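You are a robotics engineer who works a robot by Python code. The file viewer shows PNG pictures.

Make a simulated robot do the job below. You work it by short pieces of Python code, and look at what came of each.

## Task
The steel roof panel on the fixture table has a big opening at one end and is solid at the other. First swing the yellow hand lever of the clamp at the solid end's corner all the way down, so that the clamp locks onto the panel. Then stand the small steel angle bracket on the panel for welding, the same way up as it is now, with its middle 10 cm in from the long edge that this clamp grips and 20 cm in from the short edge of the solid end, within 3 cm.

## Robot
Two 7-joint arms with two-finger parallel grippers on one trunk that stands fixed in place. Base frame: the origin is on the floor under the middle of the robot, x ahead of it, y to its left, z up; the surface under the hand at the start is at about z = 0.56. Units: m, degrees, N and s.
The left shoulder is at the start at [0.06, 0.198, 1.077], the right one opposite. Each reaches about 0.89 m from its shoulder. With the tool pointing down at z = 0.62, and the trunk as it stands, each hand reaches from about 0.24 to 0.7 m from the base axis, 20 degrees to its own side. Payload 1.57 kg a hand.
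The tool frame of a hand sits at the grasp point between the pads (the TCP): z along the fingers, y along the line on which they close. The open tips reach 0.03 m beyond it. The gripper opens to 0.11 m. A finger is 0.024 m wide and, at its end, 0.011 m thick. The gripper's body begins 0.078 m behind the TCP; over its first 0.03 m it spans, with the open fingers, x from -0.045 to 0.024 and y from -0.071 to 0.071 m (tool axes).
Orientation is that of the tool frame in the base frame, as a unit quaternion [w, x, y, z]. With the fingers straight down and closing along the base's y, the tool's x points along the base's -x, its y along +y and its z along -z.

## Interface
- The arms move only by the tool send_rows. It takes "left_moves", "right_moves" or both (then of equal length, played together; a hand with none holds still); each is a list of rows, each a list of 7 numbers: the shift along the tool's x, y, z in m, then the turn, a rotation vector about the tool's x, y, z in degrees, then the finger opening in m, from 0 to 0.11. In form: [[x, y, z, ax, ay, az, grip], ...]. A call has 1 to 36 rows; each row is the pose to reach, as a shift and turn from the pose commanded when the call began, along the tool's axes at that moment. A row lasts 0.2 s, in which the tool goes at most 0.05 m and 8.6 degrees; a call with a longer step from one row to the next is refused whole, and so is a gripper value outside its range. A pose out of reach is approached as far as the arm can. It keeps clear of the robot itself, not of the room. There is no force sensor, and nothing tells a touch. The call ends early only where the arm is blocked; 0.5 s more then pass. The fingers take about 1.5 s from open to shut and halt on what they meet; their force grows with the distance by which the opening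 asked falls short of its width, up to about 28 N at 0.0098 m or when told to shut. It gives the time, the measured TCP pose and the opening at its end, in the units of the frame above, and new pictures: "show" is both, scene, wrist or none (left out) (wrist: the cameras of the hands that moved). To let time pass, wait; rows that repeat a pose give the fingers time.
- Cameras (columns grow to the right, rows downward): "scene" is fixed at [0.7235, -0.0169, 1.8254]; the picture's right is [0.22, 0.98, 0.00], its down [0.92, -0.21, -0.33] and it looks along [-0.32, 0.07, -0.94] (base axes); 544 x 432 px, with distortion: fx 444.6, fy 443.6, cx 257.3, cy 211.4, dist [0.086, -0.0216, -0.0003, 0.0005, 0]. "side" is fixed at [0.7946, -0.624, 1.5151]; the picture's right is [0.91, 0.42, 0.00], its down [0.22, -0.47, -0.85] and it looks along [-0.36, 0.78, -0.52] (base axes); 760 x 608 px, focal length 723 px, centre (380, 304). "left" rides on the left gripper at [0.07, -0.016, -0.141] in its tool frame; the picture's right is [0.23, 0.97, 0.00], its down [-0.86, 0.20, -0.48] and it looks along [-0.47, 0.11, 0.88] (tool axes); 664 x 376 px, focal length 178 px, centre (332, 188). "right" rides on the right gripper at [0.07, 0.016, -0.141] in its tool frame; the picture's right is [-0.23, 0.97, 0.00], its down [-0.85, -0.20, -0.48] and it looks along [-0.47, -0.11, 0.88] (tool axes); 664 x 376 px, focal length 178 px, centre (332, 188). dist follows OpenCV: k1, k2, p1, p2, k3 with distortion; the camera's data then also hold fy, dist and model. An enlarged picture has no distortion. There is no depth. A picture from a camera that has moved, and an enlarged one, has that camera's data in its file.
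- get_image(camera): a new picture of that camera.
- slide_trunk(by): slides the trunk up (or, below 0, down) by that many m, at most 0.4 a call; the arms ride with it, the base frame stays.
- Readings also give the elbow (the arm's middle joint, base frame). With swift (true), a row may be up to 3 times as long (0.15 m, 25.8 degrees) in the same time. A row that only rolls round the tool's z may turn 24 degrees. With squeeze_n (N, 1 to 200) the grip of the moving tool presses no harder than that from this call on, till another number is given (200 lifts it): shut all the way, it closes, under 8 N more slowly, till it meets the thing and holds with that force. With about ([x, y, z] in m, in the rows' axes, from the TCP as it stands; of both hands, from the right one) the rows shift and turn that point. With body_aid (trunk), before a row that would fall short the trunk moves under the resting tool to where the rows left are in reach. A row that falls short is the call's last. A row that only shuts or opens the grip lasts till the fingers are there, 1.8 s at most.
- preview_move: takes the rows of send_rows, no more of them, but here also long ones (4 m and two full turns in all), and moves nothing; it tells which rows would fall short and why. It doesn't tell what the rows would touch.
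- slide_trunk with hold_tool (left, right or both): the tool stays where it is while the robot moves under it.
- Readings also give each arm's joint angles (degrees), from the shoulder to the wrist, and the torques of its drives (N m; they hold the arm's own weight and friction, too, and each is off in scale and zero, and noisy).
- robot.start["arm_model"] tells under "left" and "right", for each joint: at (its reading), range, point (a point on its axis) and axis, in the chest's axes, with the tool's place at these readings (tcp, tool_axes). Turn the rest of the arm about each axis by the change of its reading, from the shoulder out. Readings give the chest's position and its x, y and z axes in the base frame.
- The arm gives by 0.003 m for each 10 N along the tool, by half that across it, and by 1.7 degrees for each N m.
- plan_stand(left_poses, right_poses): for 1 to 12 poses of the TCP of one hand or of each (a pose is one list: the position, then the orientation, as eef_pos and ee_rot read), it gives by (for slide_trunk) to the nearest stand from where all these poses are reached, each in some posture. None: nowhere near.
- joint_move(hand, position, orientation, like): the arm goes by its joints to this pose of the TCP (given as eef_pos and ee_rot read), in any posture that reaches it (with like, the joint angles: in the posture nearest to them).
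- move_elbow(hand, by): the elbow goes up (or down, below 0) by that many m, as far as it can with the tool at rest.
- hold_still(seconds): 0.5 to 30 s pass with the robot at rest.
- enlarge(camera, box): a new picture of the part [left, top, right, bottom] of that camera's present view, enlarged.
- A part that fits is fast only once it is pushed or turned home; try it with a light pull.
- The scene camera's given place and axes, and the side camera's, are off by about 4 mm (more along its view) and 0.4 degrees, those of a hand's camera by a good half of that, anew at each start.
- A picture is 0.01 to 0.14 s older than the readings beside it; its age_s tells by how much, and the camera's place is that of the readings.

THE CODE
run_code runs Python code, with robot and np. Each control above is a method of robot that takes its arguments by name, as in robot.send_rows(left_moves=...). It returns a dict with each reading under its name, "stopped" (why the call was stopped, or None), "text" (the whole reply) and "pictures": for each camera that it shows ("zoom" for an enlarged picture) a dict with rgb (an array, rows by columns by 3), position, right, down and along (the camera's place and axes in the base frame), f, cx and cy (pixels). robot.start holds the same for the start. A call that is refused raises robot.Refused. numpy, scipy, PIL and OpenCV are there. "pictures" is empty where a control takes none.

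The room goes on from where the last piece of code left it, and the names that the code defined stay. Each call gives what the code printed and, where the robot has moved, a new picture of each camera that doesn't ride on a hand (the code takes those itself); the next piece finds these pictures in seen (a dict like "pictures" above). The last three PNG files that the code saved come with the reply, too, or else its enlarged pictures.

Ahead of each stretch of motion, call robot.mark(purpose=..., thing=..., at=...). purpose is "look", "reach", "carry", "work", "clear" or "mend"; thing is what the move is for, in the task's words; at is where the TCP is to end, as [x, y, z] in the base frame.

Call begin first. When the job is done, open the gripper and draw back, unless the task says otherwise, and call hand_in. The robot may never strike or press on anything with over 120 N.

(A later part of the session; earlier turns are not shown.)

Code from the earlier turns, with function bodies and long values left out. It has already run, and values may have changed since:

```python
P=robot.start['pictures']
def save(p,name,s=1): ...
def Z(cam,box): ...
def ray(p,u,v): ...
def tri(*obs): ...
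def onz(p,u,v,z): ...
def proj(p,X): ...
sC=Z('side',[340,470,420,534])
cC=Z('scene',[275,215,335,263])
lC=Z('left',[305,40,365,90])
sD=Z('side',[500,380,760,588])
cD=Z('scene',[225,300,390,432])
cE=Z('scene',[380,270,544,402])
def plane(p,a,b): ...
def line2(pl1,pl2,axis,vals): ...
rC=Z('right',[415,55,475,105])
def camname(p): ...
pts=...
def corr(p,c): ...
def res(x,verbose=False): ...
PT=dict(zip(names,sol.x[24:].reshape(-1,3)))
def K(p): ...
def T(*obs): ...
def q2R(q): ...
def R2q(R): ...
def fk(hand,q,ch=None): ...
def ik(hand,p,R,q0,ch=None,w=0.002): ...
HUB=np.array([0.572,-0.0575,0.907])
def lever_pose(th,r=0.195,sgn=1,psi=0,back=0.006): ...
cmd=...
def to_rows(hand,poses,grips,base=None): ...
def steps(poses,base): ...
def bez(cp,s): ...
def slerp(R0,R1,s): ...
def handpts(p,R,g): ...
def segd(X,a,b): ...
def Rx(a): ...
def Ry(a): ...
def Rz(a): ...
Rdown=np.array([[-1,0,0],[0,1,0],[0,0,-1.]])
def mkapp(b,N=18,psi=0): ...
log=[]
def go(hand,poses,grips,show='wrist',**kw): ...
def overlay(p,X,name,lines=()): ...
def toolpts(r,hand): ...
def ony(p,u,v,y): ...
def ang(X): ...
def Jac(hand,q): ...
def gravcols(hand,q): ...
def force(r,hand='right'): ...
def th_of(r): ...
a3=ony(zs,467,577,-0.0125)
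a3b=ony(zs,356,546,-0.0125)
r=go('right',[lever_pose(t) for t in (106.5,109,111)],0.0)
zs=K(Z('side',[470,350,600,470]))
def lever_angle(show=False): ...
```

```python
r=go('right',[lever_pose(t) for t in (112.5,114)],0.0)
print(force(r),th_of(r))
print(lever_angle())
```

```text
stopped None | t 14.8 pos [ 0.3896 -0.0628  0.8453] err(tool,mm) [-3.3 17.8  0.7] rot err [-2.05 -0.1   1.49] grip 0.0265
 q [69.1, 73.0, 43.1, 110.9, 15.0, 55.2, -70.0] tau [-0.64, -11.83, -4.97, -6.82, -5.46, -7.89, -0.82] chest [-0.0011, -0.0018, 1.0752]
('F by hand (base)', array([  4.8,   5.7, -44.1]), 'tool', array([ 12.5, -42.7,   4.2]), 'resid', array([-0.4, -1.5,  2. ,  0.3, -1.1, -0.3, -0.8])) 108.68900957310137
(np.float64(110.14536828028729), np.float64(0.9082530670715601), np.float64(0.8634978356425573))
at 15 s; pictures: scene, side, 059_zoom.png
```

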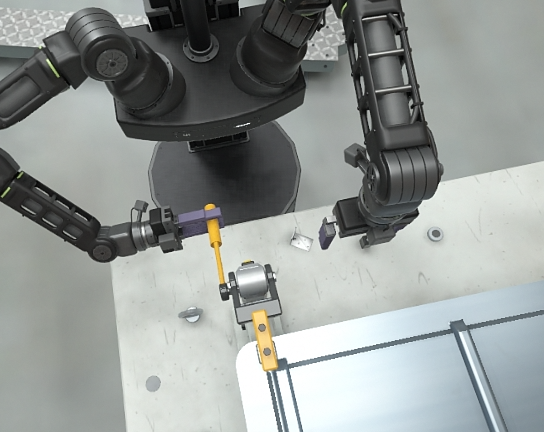

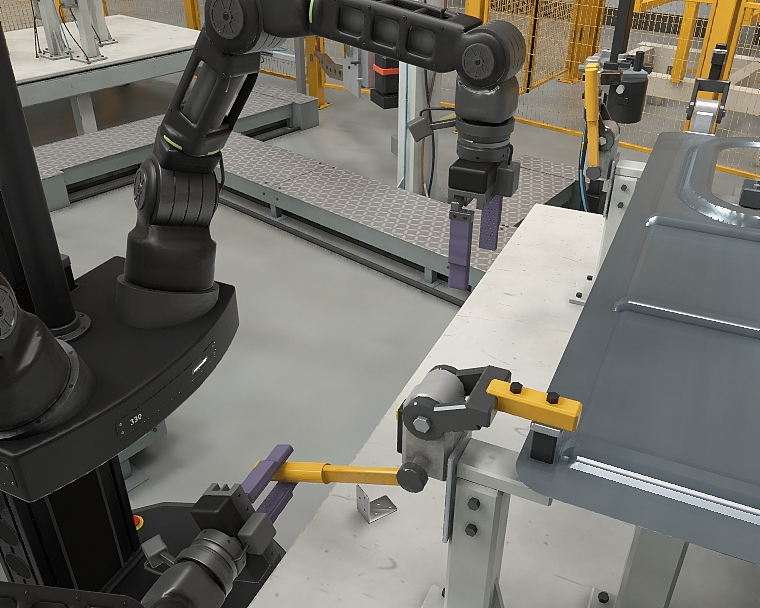

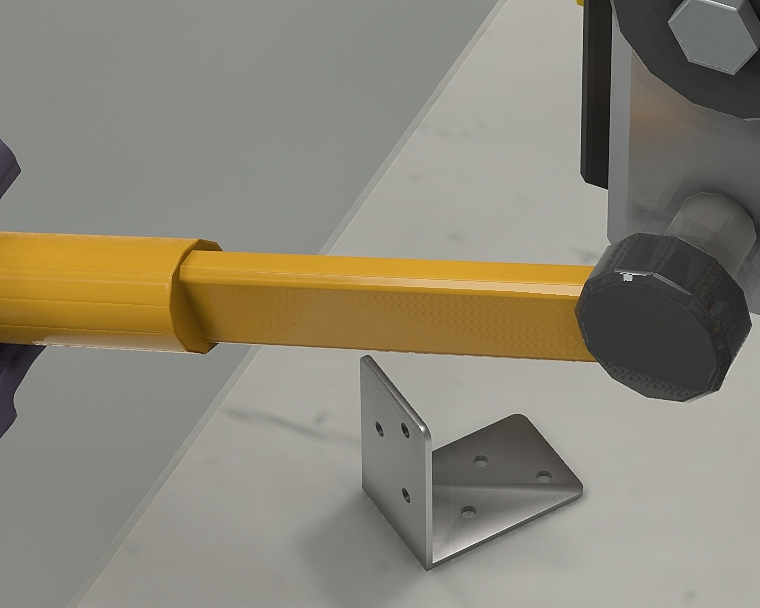

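```python
pe,Re=lever_pose(109.3)
out=pe+np.array([0,-0.12,0.0])
robot.mark(purpose='clear',thing='yellow hand lever of the clamp',at=[float(v) for v in out.round(3)])
poses=[lever_pose(111),(pe,Re),(pe,Re)]+[(pe+np.array([0,-d,0]),Re) for d in (0.012,0.04,0.075,0.105,0.12)]
print(robot.preview_move(right_moves=to_rows('right',poses,0.06))['text'])
r=go('right',poses,[0.0,0.0,0.06,0.06,0.06,0.06,0.06,0.06])
print(lever_angle())
```

```text
every row is in reach
stopped None | t 17.9 pos [ 0.3881 -0.1836  0.8447] err(tool,mm) [-0.8  2.  -0.1] rot err [-0.17  0.05  0.  ] grip 0.06
 q [75.6, 65.0, 41.1, 102.4, 13.7, 72.5, -66.4] tau [-2.44, -13.12, 7.72, 1.21, 0.98, 0.96, 0.0] chest [0.0012, -0.0014, 1.0757]
(np.float64(110.119477754311), np.float64(0.9082148212713927), np.float64(0.863522127231728))
at 18 s; pictures: scene, side, 063_zoom.png
```

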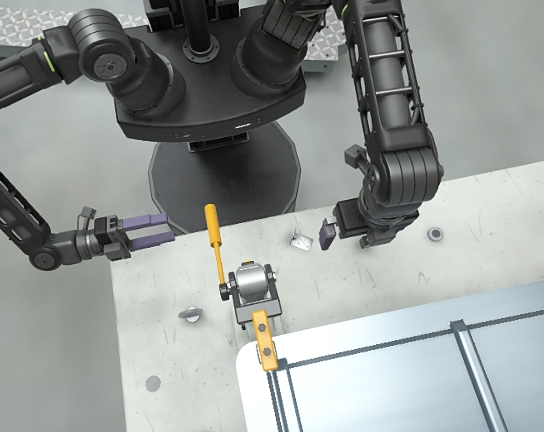

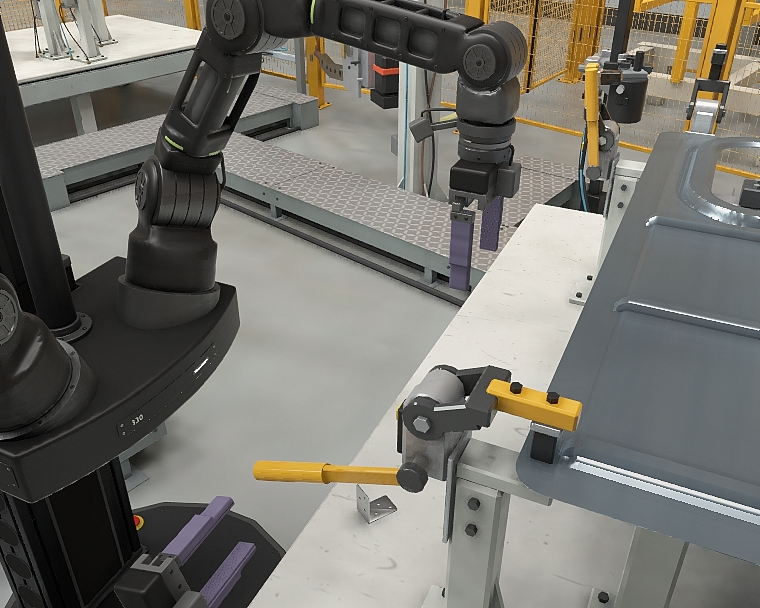

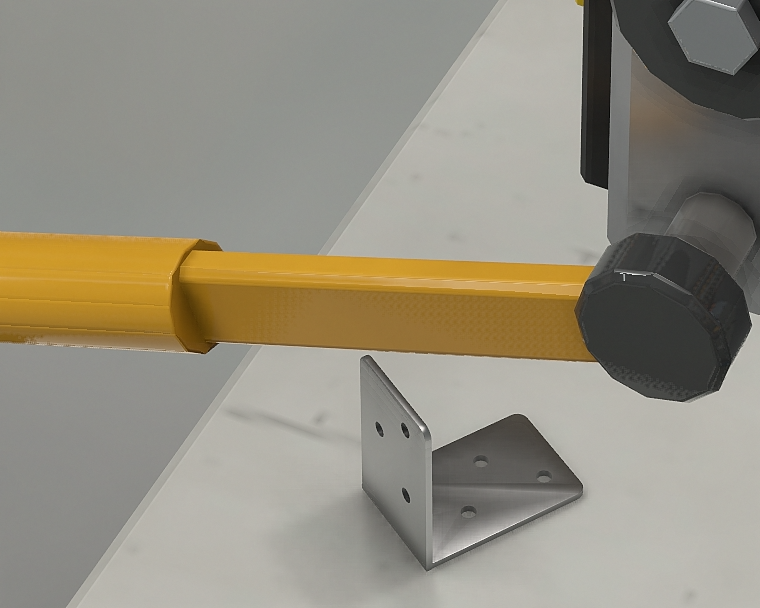

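```python
zf=0.9477
print('long edge',[onz(K(cD),100,139,zf).round(4),onz(K(cD),540,42,zf).round(4),onz(K(cE),3,149,zf).round(4),onz(K(cE),540,31,zf).round(4)],'side',onz(K(sD),52,232,zf).round(4),onz(K(sD),150,2,zf).round(4))
s1=K(Z('side',[548,420,628,484]));c1=K(Z('scene',[255,345,315,393]));s2=K(Z('side',[600,275,680,339]))
```

```text
long edge [array([ 0.6812, -0.0153,  0.9477]), array([0.6824, 0.2461, 0.9477]), array([0.6811, 0.223 , 0.9477]), array([0.6828, 0.5538, 0.9477])] side [ 0.6822 -0.019   0.9477] [0.6816 0.1387 0.9477]
at 18 s; pictures: 065_zoom.png, 066_zoom.png, 067_zoom.png
```

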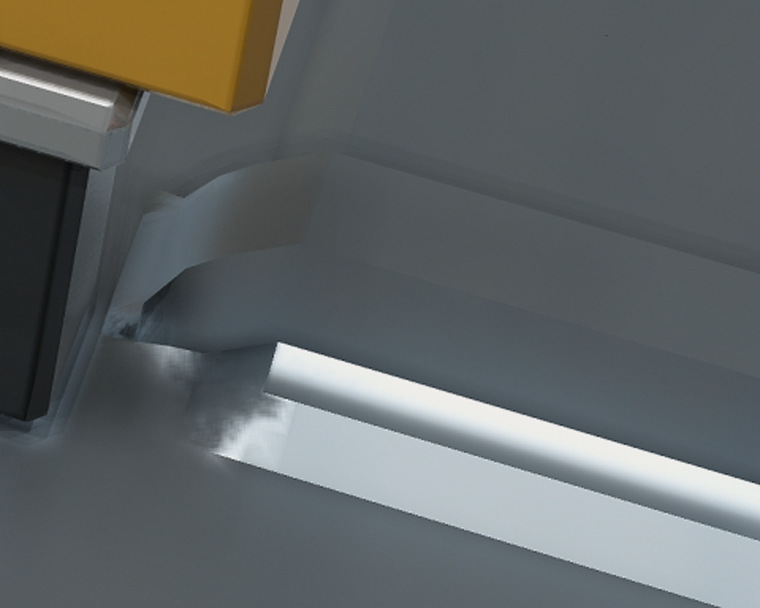

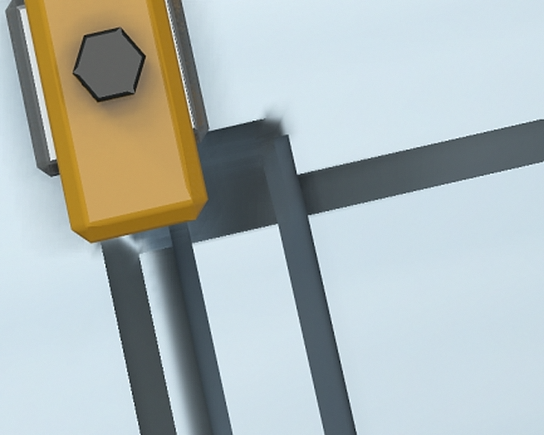

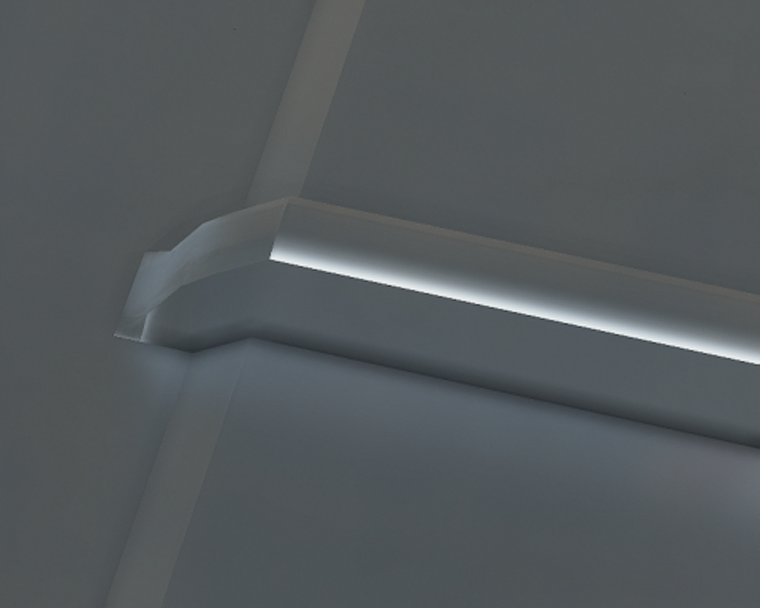

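```python
c2=K(Z('scene',[430,305,490,353]));s3=K(Z('side',[600,250,760,378]));c3=K(Z('scene',[400,305,544,432]))
```

```text
at 18 s; pictures: 068_zoom.png, 069_zoom.png, 070_zoom.png
```

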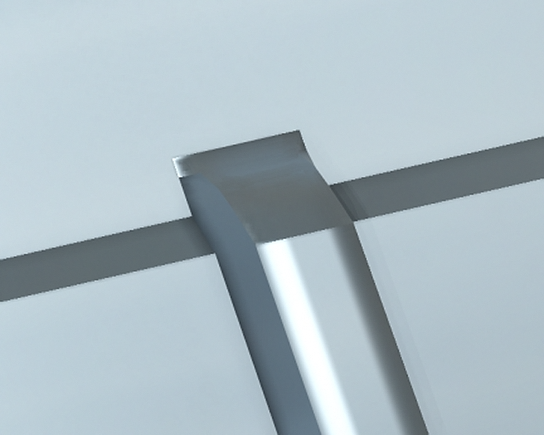

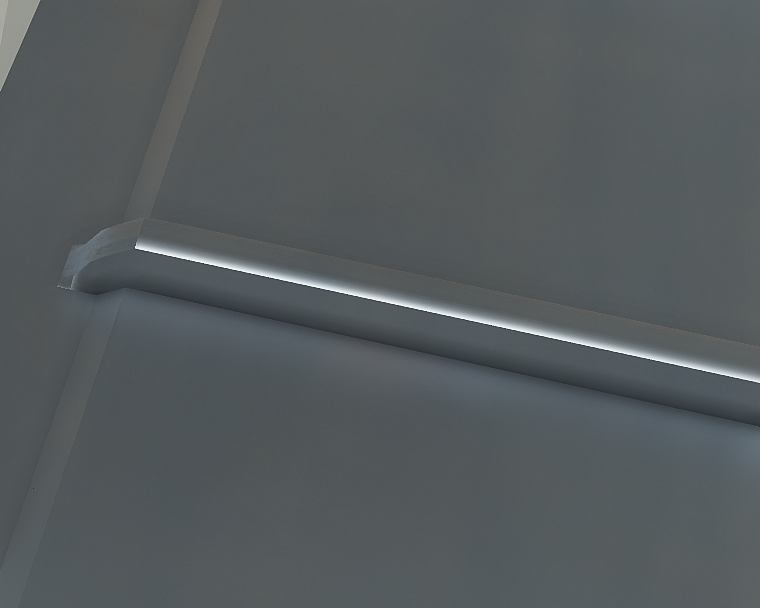

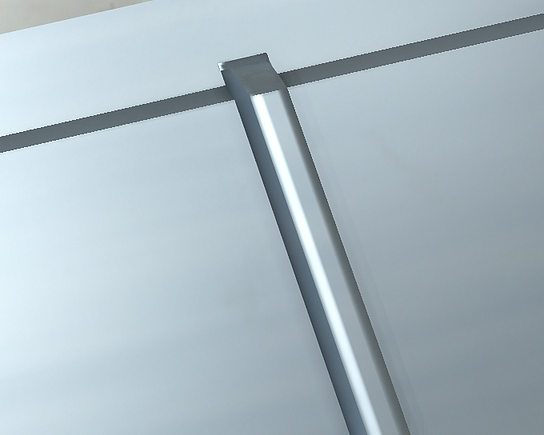

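```python
print('rib start',tri((s2,114,335),(c2,172,158)))
print('step foot',tri((s2,193,352),(c2,191,216)))
print('step top',tri((s2,252,337),(c2,215,254)))
print('rib foot line',line2(plane(s3,(125,288),(758,425)),plane(c3,(235,100),(347,433)),0,[0.75,0.78,0.82,0.88]))
tA,tB,bB=PT['topA'],PT['topB'],PT['botB']
u=(PT['v2']-PT['v1']);u[2]=0;u/=np.linalg.norm(u);print('leg dir from holes',np.degrees(np.arctan2(u[1],u[0])))
u=(tB-tA);u[2]=0;print(np.linalg.norm(u));u/=np.linalg.norm(u);print('leg dir from top',np.degrees(np.arctan2(u[1],u[0])))
print('ends',T((sC,436,236),(cC,349,219),(lC,416,243),(rC,410,183)),T((sC,552,374),(cC,309,330),(lC,347,316),(rC,350,283)))
legc=(tA+tB)/2;print(legc)
def lpose(p,yaw,tilt):
    return np.array(p,float),Rz(yaw)@Ry(-tilt)@Rdown
qL=np.array(r['left_joint angles'])
for tilt in (20,25,30,35,40,45):
    pk=lpose([legc[0],legc[1],0.60],-33,tilt)
    q1,e1=ik('left',*pk,qL)
    out=[]
    for yaw in (0,-15):
        pl=lpose([0.782,0.113,1.0],yaw,tilt);q2,e2=ik('left',*pl,qL);out+=[q2.round(0),round(e2,3)]
    print(tilt,q1.round(0),round(e1,3),fk('left',q1)[2][[3,5]].round(2).tolist(),*out)
```

```text
rib start (array([0.7221, 0.3485, 0.9464]), [0.0002, 0.0002])
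step foot (array([0.7342, 0.3482, 0.9467]), [0.0002, 0.0002])
step top (array([0.7423, 0.3484, 0.9515]), [0.0003, 0.0003])
rib foot line [array([0.75  , 0.349 , 0.9508]), array([0.78  , 0.3485, 0.9513]), array([0.82  , 0.3479, 0.9518]), array([0.88  , 0.347 , 0.9527])]
leg dir from holes -32.18420015175169
0.03776284412868065
leg dir from top -32.503179550885086
ends (array([0.4178, 0.2133, 0.5547]), [0.0002, 0.0001, 0.0004, 0.0001]) (array([0.4509, 0.1913, 0.5548]), [0.0002, 0.0001, 0.0004, 0.0004])
[0.40174575 0.1536487  0.61213918]
20 [ -7.  68. -21. 124. -21. -29. -14.] 0.0 [[0.36, 0.2, 1.16], [0.33, 0.2, 0.83]] [-12.  74.  -2.  13. -21.  76.  10.] 0.091 [-10.  73.   1.  13. -18.  75.  -7.] 0.093
25 [ -4.  69. -20. 125. -23. -37. -16.] 0.0 [[0.36, 0.22, 1.15], [0.32, 0.21, 0.82]] [-19.  67. -26.  29.   1.  64.   8.] 0.0 [-15.  66. -21.  29.   4.  65. -11.] 0.0
30 [  1.  70. -19. 126. -25. -44. -18.] 0.0 [[0.36, 0.24, 1.14], [0.3, 0.22, 0.81]] [-23.  60. -28.  46.  -0.  51.   8.] 0.0 [-17.  58. -21.  46.   3.  51. -11.] 0.0
35 [  5.  71. -18. 126. -28. -50. -20.] 0.0 [[0.36, 0.26, 1.13], [0.28, 0.23, 0.8]] [-26.  55. -29.  57.  -2.  40.  10.] 0.0 [-18.  53. -19.  56.   2.  40. -12.] 0.0
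40 [ 10.  73. -17. 125. -32. -56. -23.] 0.0 [[0.36, 0.28, 1.11], [0.27, 0.24, 0.79]] [-29.  53. -31.  65.  -3.  30.  12.] 0.0 [-18.  49. -17.  65.   1.  31. -12.] 0.0
45 [ 16.  75. -16. 124. -36. -60. -25.] 0.0 [[0.35, 0.3, 1.09], [0.26, 0.25, 0.77]] [-31.  51. -34.  72.  -4.  21.  13.] 0.0 [-16.  46. -15.  71.  -1.  21. -12.] 0.0
at 18 s; pictures: none, as the robot has not moved
```

```python
YAW=-32.7;TILT=31
u=np.array([np.cos(np.radians(YAW)),np.sin(np.radians(YAW)),0]);nrm=np.array([-u[1],u[0],0])
pk,Rk=lpose(np.array([legc[0],legc[1],0.607])-0.008*u,YAW,TILT)
pl0,Rl0=cmd['left']
prek=pk-0.055*Rk[:,2]
def ease(s): return s*s*(3-2*s)
def resample(f,N,e=lambda s:s):
    ss=np.linspace(0,1,400);X=np.array([f(s) for s in ss]);L=np.r_[0,np.cumsum(np.linalg.norm(np.diff(X,axis=0),axis=1))];L/=L[-1]
    return [f(np.interp(e((i+1)/N),L,ss)) for i in range(N)]
N=15
e=lambda s:0.55*s+0.45*ease(s)
pp=resample(lambda s:bez([pl0,[0.50,0.195,0.93],prek-0.09*Rk[:,2]+[0.04,0,0.02],prek],s),N,e)
reach=[(p,Rz(YAW*e((i+1)/N))@Ry(-TILT*e((i+1)/N))@Rdown) for i,p in enumerate(pp)]
grr=list(np.linspace(0.11,0.04,N+1)[1:])
print(steps(reach,cmd['left']).max(0))
ZP=0.9513-0.5528
pt=np.array([0.782-0.008,0.114,0.607+ZP]);Rt=lpose(pt,0,TILT)[1]
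def mkcarry(pk,pt,N=19,above=0.02):
    top=pt+[0,0,above]
    pp=resample(lambda s:bez([pk,pk+[0,0,0.15],[0.42,0.17,1.08],[0.55,0.15,1.13],top+[-0.03,0,0.07],top],s),N,e)
    return [(p,Rz(YAW*(1-ease(np.clip(((i+1)/N-0.1)/0.8,0,1))))@Ry(-TILT)@Rdown) for i,p in enumerate(pp)]
carry=mkcarry(pk,pt);print(steps(carry,(pk,Rk)).max(0));print(np.array([c[0] for c in carry]).round(3))
allp=reach+[(pk,Rk)]+carry+[(pt,Rt)]
print(robot.preview_move(left_moves=to_rows('left',allp,0.04))['text'])
print(np.array([c[0] for c in reach]).round(3))
```

```text
[0.03831024 3.67663585]
[0.04785498 3.22231796]
[[0.395 0.158 0.631]
 [0.396 0.158 0.66 ]
 [0.398 0.159 0.694]
 [0.401 0.159 0.731]
 [0.407 0.16  0.771]
 [0.414 0.16  0.814]
 [0.424 0.16  0.858]
 [0.438 0.159 0.903]
 [0.456 0.158 0.946]
 [0.48  0.155 0.988]
 [0.511 0.152 1.024]
 [0.547 0.147 1.053]
 [0.587 0.141 1.072]
 [0.629 0.135 1.081]
 [0.669 0.129 1.081]
 [0.705 0.123 1.074]
 [0.736 0.118 1.061]
 [0.76  0.115 1.045]
 [0.774 0.114 1.026]]
left hand would fall short: row 22, 23 (row 22: joint 4 at its end (1 is at the shoulder); short by 0.032 m and 2.0 degrees; another posture of the arm reaches the last pose; with body_aid the robot looks for a place from which the rows are in reach)
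[[0.543 0.197 1.066]
 [0.534 0.197 1.043]
 [0.523 0.197 1.016]
 [0.51  0.196 0.986]
 [0.495 0.196 0.955]
 [0.479 0.196 0.922]
 [0.462 0.195 0.888]
 [0.445 0.194 0.854]
 [0.428 0.193 0.82 ]
 [0.412 0.191 0.787]
 [0.398 0.189 0.755]
 [0.387 0.186 0.725]
 [0.378 0.182 0.697]
 [0.373 0.178 0.673]
 [0.371 0.173 0.654]]
at 18 s; pictures: scene, side
```

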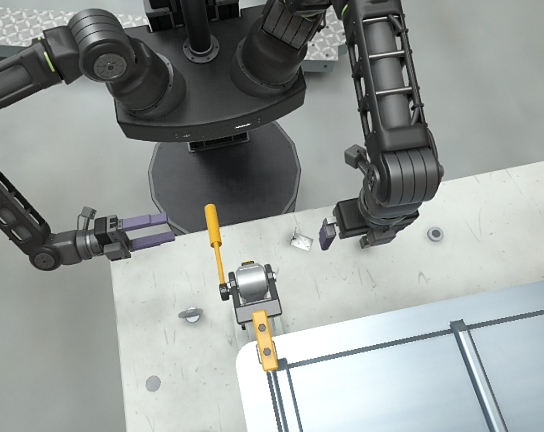

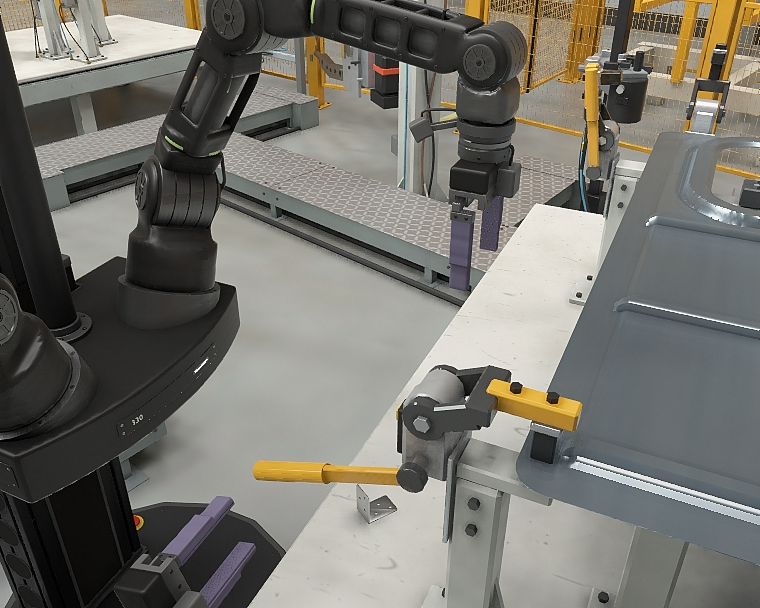

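```python
def mkcarry(pk,pt,N=19,above=0.02):
    top=pt+[0,0,above]
    pp=resample(lambda s:bez([pk,pk+[0.03,0.0,0.12],[0.56,0.21,0.80],[0.48,0.19,1.22],top+[-0.06,0.01,0.08],top],s),N,e)
    return [(p,Rz(YAW*(1-ease(np.clip(((i+1)/N-0.1)/0.8,0,1))))@Ry(-TILT)@Rdown) for i,p in enumerate(pp)]
carry=mkcarry(pk,pt);print(steps(carry,(pk,Rk)).max(0))
br=np.array([legc+a*u+b*nrm+[0,0,c] for a in(-0.02,0.02) for b,c in((0,0),(0,-0.06),(0.06,-0.06))])
brT=(br-pk)@Rk
def boxd(X,lo,hi): return np.linalg.norm(np.maximum(0,np.maximum(np.array(lo)-X,X-np.array(hi))),axis=1).min()
obst=dict(clamp=([0.53,-0.07,0.55],[0.67,0.052,1.045]),arm=([0.62,-0.02,0.94],[0.735,0.02,1.05]),panel=([0.682,-0.06,0.90],[1.5,1.4,0.9513]),lever=([0.34,-0.072,0.81],[0.59,-0.043,0.93]))
def clear(p,R,g,withb=True):
    X=handpts(p,R,g)
    if withb:X=np.vstack([X,p+brT@R.T])
    return {k:round(float(boxd(X,*v)),3) for k,v in obst.items()}
for p,R in carry+[(pt,Rt)]:print(p.round(3),round(np.linalg.norm(p-0.243*R[:,2]-[0.06,0.198,1.077]),3),clear(p,R,0.004))
print(min(min(clear(p,R,g,False).values()) for (p,R),g in zip(reach,grr)))
allp=reach+[(pk,Rk)]+carry+[(pt,Rt)]
print(robot.preview_move(left_moves=to_rows('left',allp,0.04))['text'])
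```

```text
[0.04559689 3.22231796]
[0.402 0.159 0.629] 0.338 {'clamp': 0.139, 'arm': 0.337, 'panel': 0.299, 'lever': 0.164}
[0.413 0.161 0.654] 0.329 {'clamp': 0.132, 'arm': 0.317, 'panel': 0.278, 'lever': 0.158}
[0.426 0.164 0.683] 0.321 {'clamp': 0.124, 'arm': 0.294, 'panel': 0.253, 'lever': 0.152}
[0.441 0.168 0.715] 0.316 {'clamp': 0.117, 'arm': 0.268, 'panel': 0.227, 'lever': 0.151}
[0.456 0.172 0.751] 0.312 {'clamp': 0.111, 'arm': 0.24, 'panel': 0.202, 'lever': 0.154}
[0.471 0.176 0.789] 0.312 {'clamp': 0.107, 'arm': 0.214, 'panel': 0.181, 'lever': 0.156}
[0.486 0.179 0.829] 0.316 {'clamp': 0.097, 'arm': 0.191, 'panel': 0.168, 'lever': 0.157}
[0.501 0.18  0.871] 0.326 {'clamp': 0.084, 'arm': 0.174, 'panel': 0.156, 'lever': 0.16}
[0.517 0.18  0.913] 0.341 {'clamp': 0.071, 'arm': 0.157, 'panel': 0.127, 'lever': 0.172}
[0.534 0.178 0.956] 0.364 {'clamp': 0.06, 'arm': 0.139, 'panel': 0.106, 'lever': 0.186}
[0.553 0.175 0.997] 0.392 {'clamp': 0.068, 'arm': 0.124, 'panel': 0.089, 'lever': 0.201}
[0.577 0.169 1.034] 0.426 {'clamp': 0.075, 'arm': 0.122, 'panel': 0.074, 'lever': 0.208}
[0.606 0.16  1.064] 0.465 {'clamp': 0.086, 'arm': 0.122, 'panel': 0.072, 'lever': 0.214}
[0.641 0.149 1.082] 0.505 {'clamp': 0.081, 'arm': 0.113, 'panel': 0.077, 'lever': 0.22}
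[0.678 0.138 1.084] 0.54 {'clamp': 0.072, 'arm': 0.102, 'panel': 0.078, 'lever': 0.221}
[0.71  0.129 1.075] 0.568 {'clamp': 0.072, 'arm': 0.088, 'panel': 0.069, 'lever': 0.222}
[0.738 0.122 1.06 ] 0.589 {'clamp': 0.069, 'arm': 0.071, 'panel': 0.053, 'lever': 0.224}
[0.759 0.117 1.042] 0.605 {'clamp': 0.059, 'arm': 0.054, 'panel': 0.036, 'lever': 0.218}
[0.774 0.114 1.026] 0.615 {'clamp': 0.052, 'arm': 0.038, 'panel': 0.019, 'lever': 0.206}
[0.774 0.114 1.006] 0.61 {'clamp': 0.038, 'arm': 0.025, 'panel': 0.0, 'lever': 0.191}
0.07
every row is in reach
at 18 s; pictures: scene, side
```

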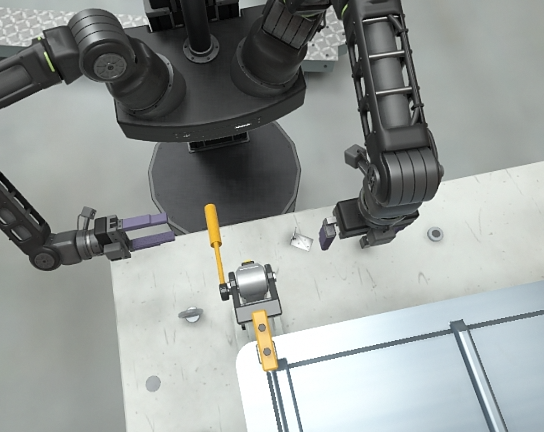

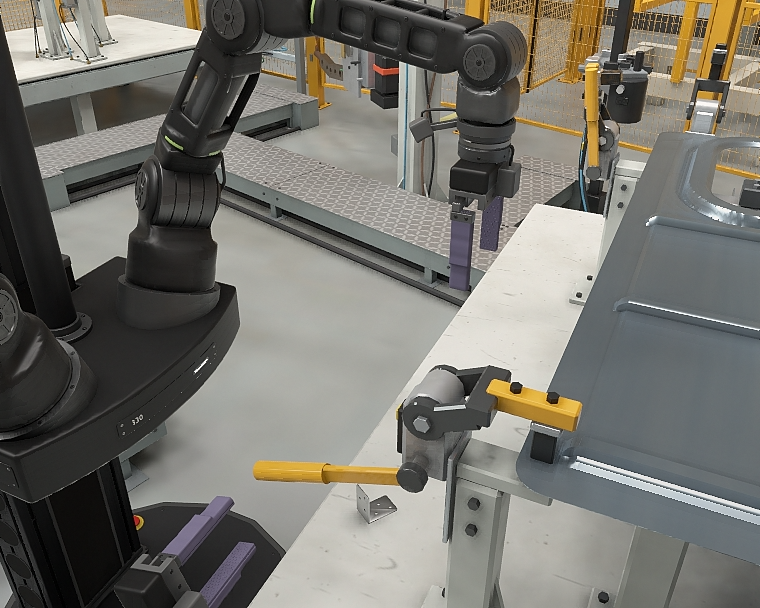

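```python
robot.mark(purpose='reach',thing='small steel angle bracket',at=[float(v) for v in pk.round(3)])
r=go('left',reach,grr)
zl=Z('left',[270,110,400,240])
overlay(zl,[PT[k] for k in('topA','topB','botB','h1','h2','h3')]+toolpts(r,'left'),'a.png')
z=K(Z('side',[290,390,430,530]))
overlay(z,[PT[k] for k in('topA','topB','botB','h1','h2','h3')]+toolpts(r,'left'),'b.png')
```

```text
stopped None | t 21.9 pos [0.3695 0.1743 0.6546] err(tool,mm) [ 1.4 -0.  -1.4] rot err [-0.35  0.28 -0.09] grip 0.0398
 q [1.4, 58.7, -22.3, 138.6, -28.9, -46.4, -20.3] tau [-3.44, -11.1, 1.38, 1.84, -0.25, -0.56, 0.16] chest [0.001, -0.0012, 1.0757]
at 22 s; pictures: scene, side, a.png, b.png
```

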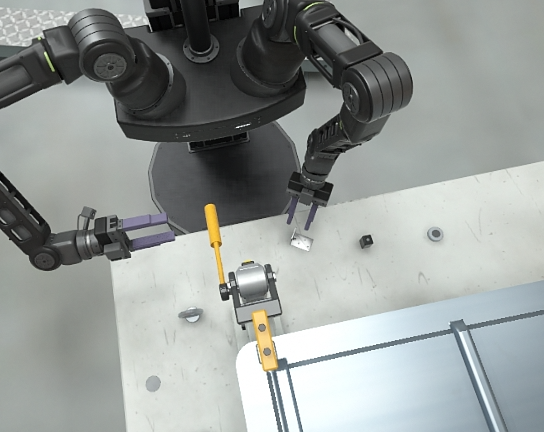

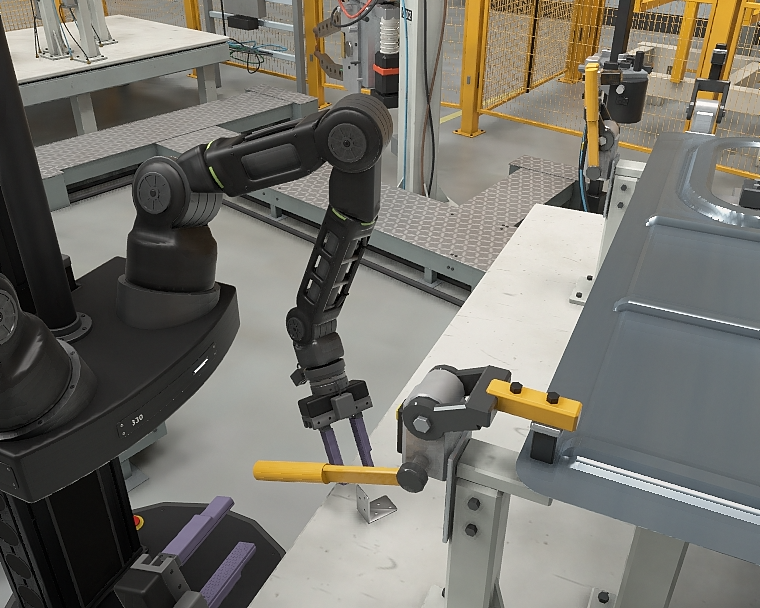

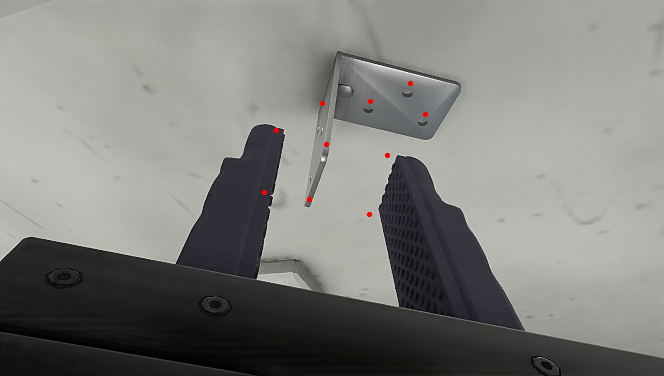

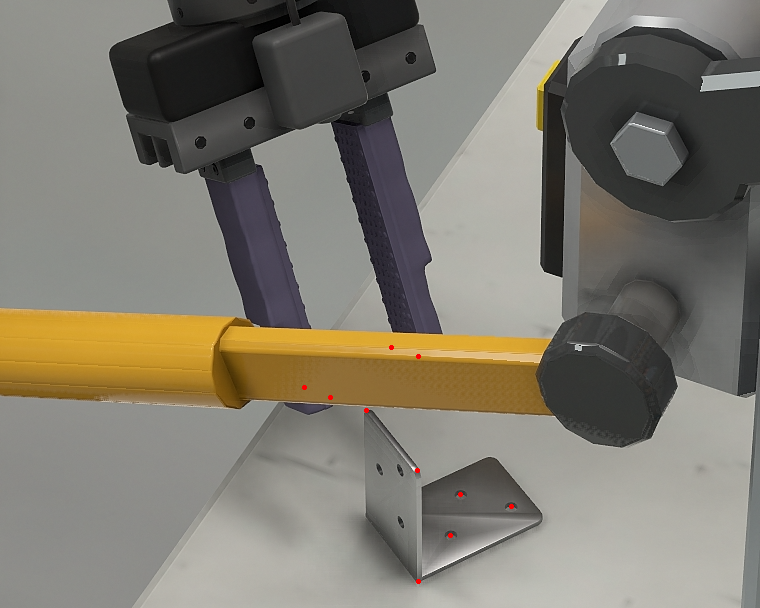

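```python
zl2=Z('left',[300,120,390,185])
zc2=K(Z('scene',[275,185,335,260]))
overlay(zc2,[PT[k] for k in('topA','topB','botB','h1','h2','h3')]+toolpts(r,'left'),'b.png')
save(zl2,'a.png',2)
print({k:v for k,v in zl2.items() if k!='rgb'})
```

```text
{'position': array([0.2483, 0.231 , 0.74  ]), 'right': array([ 0.3586,  0.9267, -0.1118]), 'down': array([ 0.5192, -0.0984,  0.849 ]), 'along': array([ 0.7758, -0.3625, -0.5164]), 'f': 1030.1, 'cx': 256.8, 'cy': 393.4, 'age_s': 0.049}
at 22 s; pictures: b.png, a.png
```

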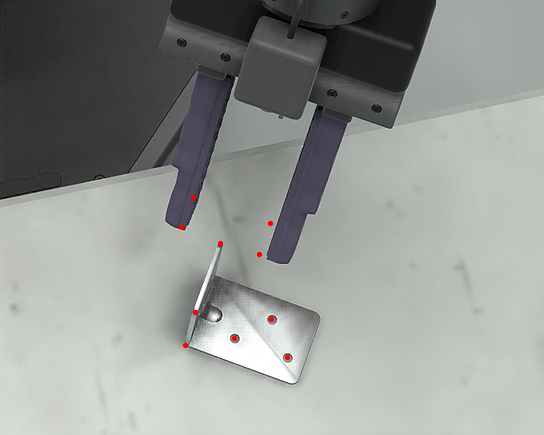

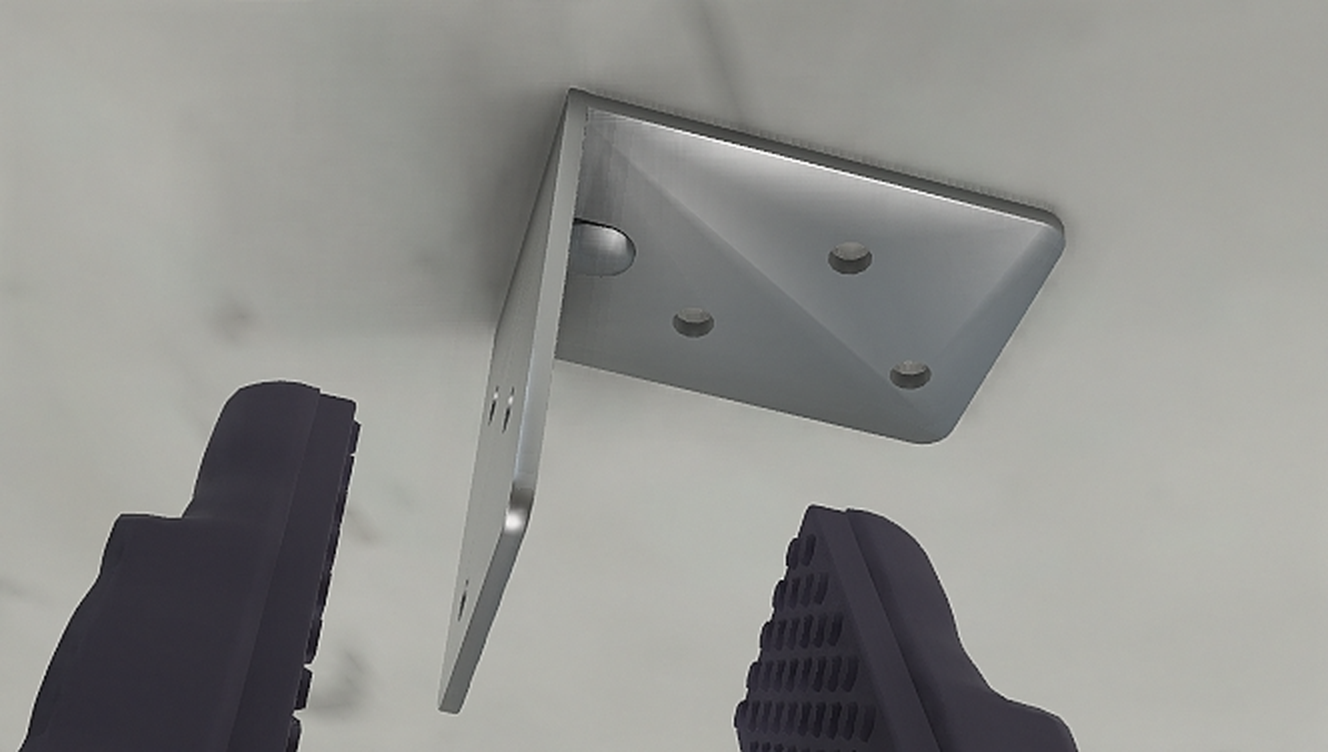

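```python
pm=np.array(r['left_eef_pos']);Rm=q2R(r['left_ee_rot'])
def on_tool(p,u,v,axis,val,pm,Rm):
    o,d=ray(p,u,v);o=Rm.T@(o-pm);d=Rm.T@d;return o+d*(val-o[axis])/d[axis]
f1=on_tool(zl2,178,200.5,2,0.03,pm,Rm);f2=on_tool(zl2,405,252.5,2,0.03,pm,Rm);print(f1,f2,(f1+f2)/2)
for n,(uu,vv) in dict(topA=(258,258),topB=(225,355),h1=(346.5,161),h2=(425,129),h3=(455,187)).items():
    Xw=Rm.T@(PT[n]-pm);Xc=on_tool(zl2,uu,vv,2,Xw[2],pm,Rm);print(n,Xw.round(4),Xc.round(4),(Xc-Xw).round(4))
print('bottom near corner',onz(zl2,287,44,0.5528), 'tri w/ side', tri((zl2,287,44),(K(sC),160,368)))
for n,(uu,vv) in dict(topA=(258,258),h1=(346.5,161),h2=(425,129),h3=(455,187)).items():
    print(n,tri((zl2,uu,vv),*[(K(p),a,b) for p,a,b in pts[n]]),PT[n].round(4))
```

```text
[ 0.01322517 -0.0174673   0.03      ] [0.01298888 0.02329518 0.03      ] [0.01310703 0.00291394 0.03      ]
topA [ 0.0052 -0.0003  0.0468] [-0.0002 -0.0002  0.0468] [-0.0054  0.0001 -0.    ]
topB [-0.0277 -0.0003  0.0653] [-0.0313 -0.0005  0.0653] [-0.0036 -0.0002  0.    ]
h1 [0.0103 0.0207 0.1093] [0.0061 0.0208 0.1093] [-0.0042  0.     -0.    ]
h2 [0.0243 0.0356 0.1016] [0.0196 0.0356 0.1016] [-0.0047 -0.      0.    ]
h3 [0.01   0.0492 0.1097] [0.0057 0.049  0.1097] [-0.0043 -0.0001 -0.    ]
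bottom near corner [0.38973558 0.1610118  0.5528    ] tri w/ side (array([0.3865, 0.1618, 0.5562]), [0.0008, 0.0008])
topA (array([0.3867, 0.1627, 0.6151]), [0.0016, 0.0015, 0.0004, 0.0015, 0.0011]) [0.3858 0.1638 0.6117]
h1 (array([0.4214, 0.1661, 0.5586]), [0.001, 0.0012, 0.0004, 0.0013]) [0.4205 0.167  0.5555]
h2 (array([0.4157, 0.1869, 0.5583]), [0.0015, 0.0011, 0.0006, 0.0013, 0.0011]) [0.415  0.1881 0.5551]
h3 (array([0.4367, 0.1896, 0.5583]), [0.0013, 0.0009, 0.0007, 0.0014, 0.0009]) [0.4362 0.1907 0.5554]
at 22 s; pictures: none, as the robot has not moved
```

```python
pk2=pk-0.003*nrm+np.array([0,0,0.002])+0.003*u
robot.mark(purpose='reach',thing='small steel angle bracket',at=[float(v) for v in pk2.round(3)])
a=cmd['left'][0]
poses=[(a+(pk2-a)*s,Rk) for s in (0.35,0.7,0.92,1.0,1.0)]
r=go('left',poses,[0.036,0.031,0.026,0.022,0.0])
rg=r
zl3=Z('left',[290,130,400,230]);zs3=K(Z('side',[330,455,420,535]));zc3=K(Z('scene',[275,205,335,260]))
```

```text
stopped None | t 24.1 pos [0.3946 0.1536 0.609 ] err(tool,mm) [ 0.8 -0.9 -0.5] rot err [0.25 0.11 0.  ] grip 0.0022
 q [1.9, 67.7, -18.9, 128.7, -26.0, -45.2, -19.5] tau [-4.06, -12.16, 1.77, 1.07, -0.29, -0.6, 0.15] chest [0.0011, -0.0013, 1.0757]
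at 24 s; pictures: scene, side, 082_zoom.png, 083_zoom.png, 084_zoom.png
```

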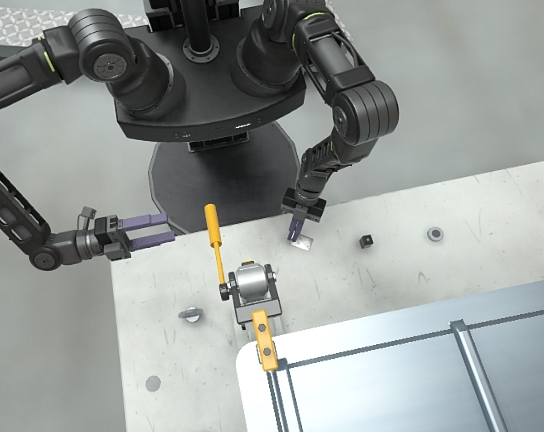

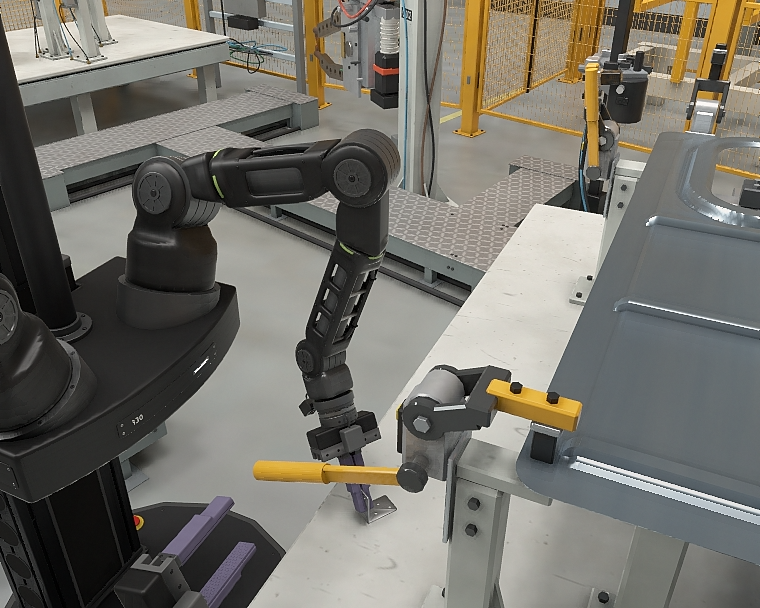

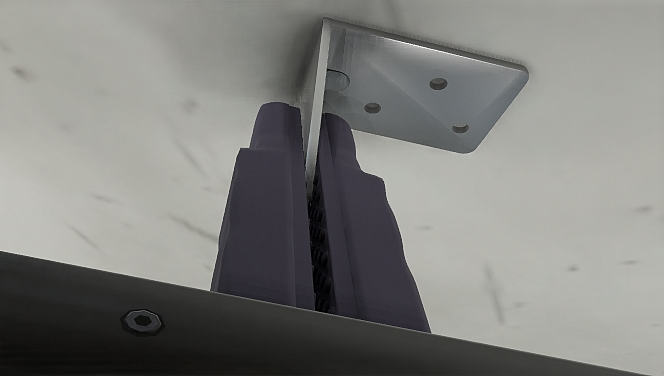

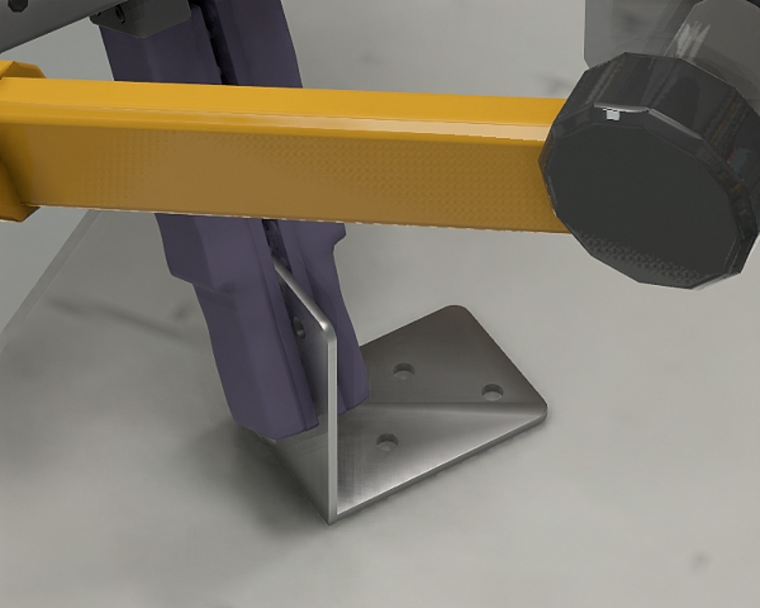

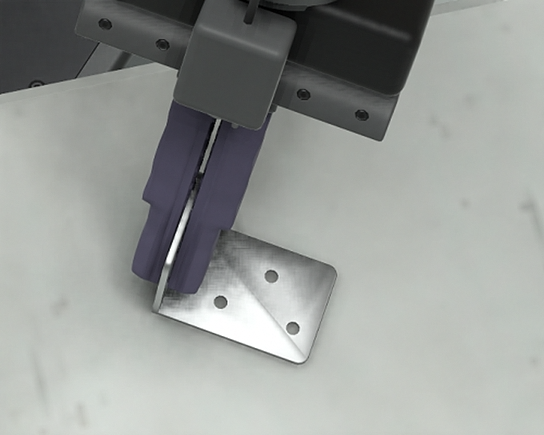

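```python
print('holes now',tri((zs3,387,442),(zc3,220.5,302)),tri((zs3,403,371),(zc3,271,276)),tri((zs3,492,392),(zc3,292.5,328)))
pt=np.array([0.782-0.007,0.1135,pk2[2]+ZP])
carry=mkcarry(pk2,pt,N=20,above=0.02)
pr=robot.preview_move(left_moves=to_rows('left',carry+[(pt,Rt)],0.0));print(pr['text'])
assert 'every row is in reach' in pr['text']
robot.mark(purpose='carry',thing='small steel angle bracket',at=[float(v) for v in pt.round(3)])
r=go('left',carry,0.0)
zl4=Z('left',[290,130,400,230])
c=pt+[0.007,0.02,-0.02]
uu,vv=proj(K(P['side']),c);zs4=K(Z('side',[int(uu-60),int(vv-48),int(uu+60),int(vv+48)]))
uu,vv=proj(K(P['scene']),c);zc4=K(Z('scene',[int(uu-45),int(min(vv-36,360)),int(uu+45),int(min(vv+36,432))]))
```

```text
holes now (array([0.42  , 0.1669, 0.5554]), [0.0001, 0.0001]) (array([0.4143, 0.1878, 0.5553]), [0.0002, 0.0002]) (array([0.4354, 0.1907, 0.5554]), [0.0001, 0.0001])
every row is in reach
stopped None | t 28.7 pos [0.7723 0.1156 1.029 ] err(tool,mm) [ 1.5  2.1 -2.7] rot err [ 0.11  0.04 -0.03] grip 0.0022
 q [-19.8, 53.2, -16.2, 49.4, -13.7, 51.6, 13.5] tau [-6.93, -17.03, 1.34, -8.37, -0.22, -0.68, 0.07] chest [0.0016, -0.0016, 1.0757]
at 29 s; pictures: scene, side, 088_zoom.png, 089_zoom.png, 090_zoom.png
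```

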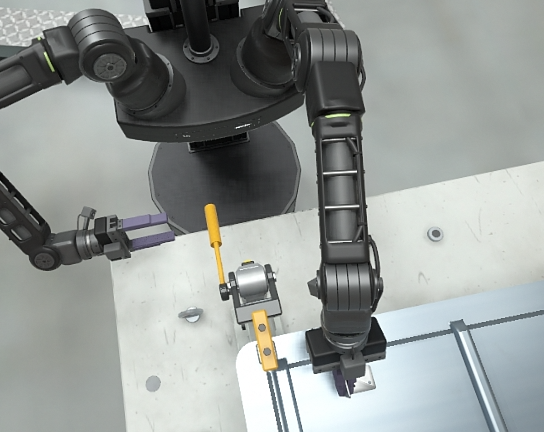

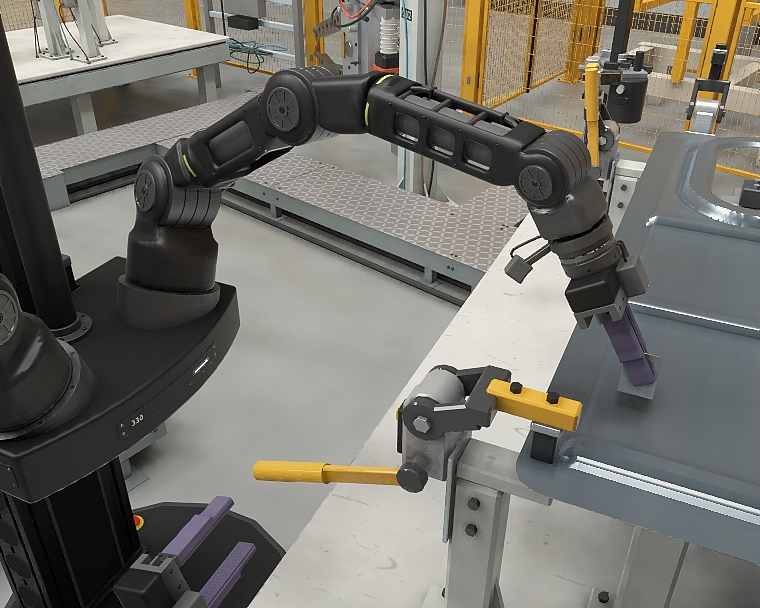

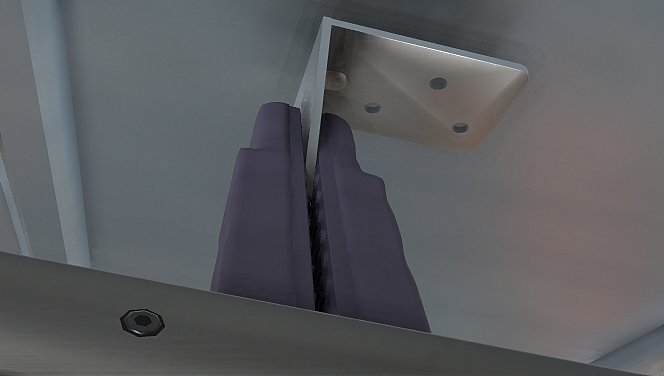

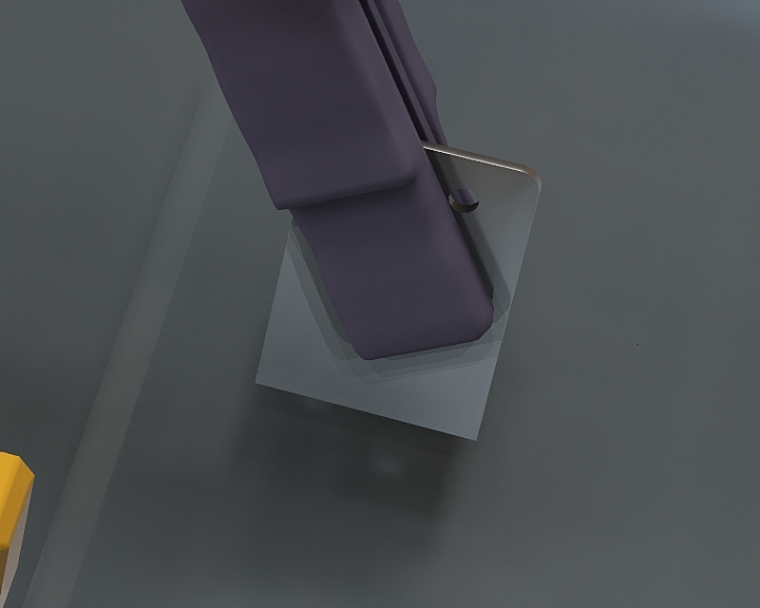

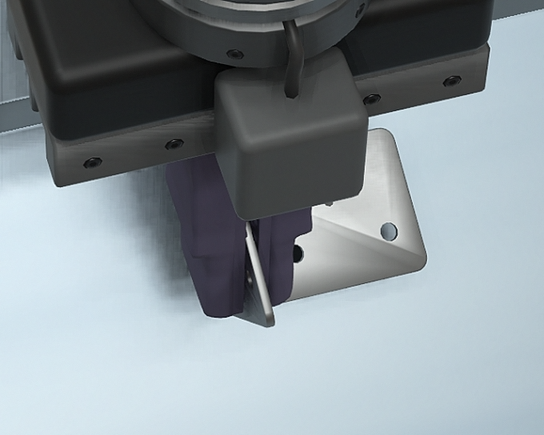

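```python
bb=tri((zs4,476,440),(zc4,235,316));tb=tri((zs4,537,172),(zc4,271,325));print(bb,tb)
print('bottom A',ony(zs4,256,383,bb[0][1]))
print('ends',onz(zc4,429,268,bb[0][2]+0.0025),onz(zc4,390,125,bb[0][2]+0.0025))
pm=np.array(r['left_eef_pos']);print('gap by fixed cams',bb[0][2]-0.9513,'gap by arm',pm[2]-rg['left_eef_pos'][2]-ZP)
```

```text
(array([0.8038, 0.1165, 0.9755]), [0.0006, 0.0006]) (array([0.8024, 0.1158, 1.0367]), [0.0004, 0.0004])
bottom A [0.76326403 0.1165     0.97526683]
ends [0.80360407 0.17449809 0.978     ] [0.76356518 0.17485567 0.978     ]
gap by fixed cams 0.0242 gap by arm 0.021499999999999853
at 29 s; pictures: none, as the robot has not moved
```

```python
a=cmd['left'][0];pd=np.array([0.7725,0.1125,1.0037])
r=go('left',[(a+(pd-a)*s,Rt) for s in (0.4,0.7,0.9,1.0)],0.0)
print(force(log[-2],'left'));print(force(r,'left'))
zl5=Z('left',[290,130,400,230])
c=pt+[0.007,0.02,-0.02]
uu,vv=proj(K(P['side']),c);zs5=K(Z('side',[int(uu-60),int(vv-48),int(uu+60),int(vv+48)]))
uu,vv=proj(K(P['scene']),c);zc5=K(Z('scene',[int(uu-45),int(min(vv-36,360)),int(uu+45),int(min(vv+36,432))]))
```

```text
stopped None | t 29.8 pos [0.7726 0.1122 1.0037] err(tool,mm) [-0.1 -0.3  0.1] rot err [0.14 0.15 0.08] grip 0.0022
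 q [-20.0, 53.5, -16.7, 53.2, -14.1, 47.7, 14.6] tau [-6.56, -16.81, 1.04, -7.35, -0.06, -0.75, 0.14] chest [0.0016, -0.0017, 1.0757]
('F by hand (base)', array([ 1.1, -0.8, -1.7]), 'tool', array([-0.1, -0.8,  2. ]), 'resid', array([ 0. ,  0.4,  0.3, -0.6, -0.2,  0.2,  0.1]))
('F by hand (base)', array([ 1.3, -0.6, -2.7]), 'tool', array([ 0.2, -0.6,  3. ]), 'resid', array([ 0. , -0. ,  0.1, -0. , -0. ,  0. ,  0.1]))
at 30 s; pictures: scene, side, 093_zoom.png, 094_zoom.png, 095_zoom.png
```

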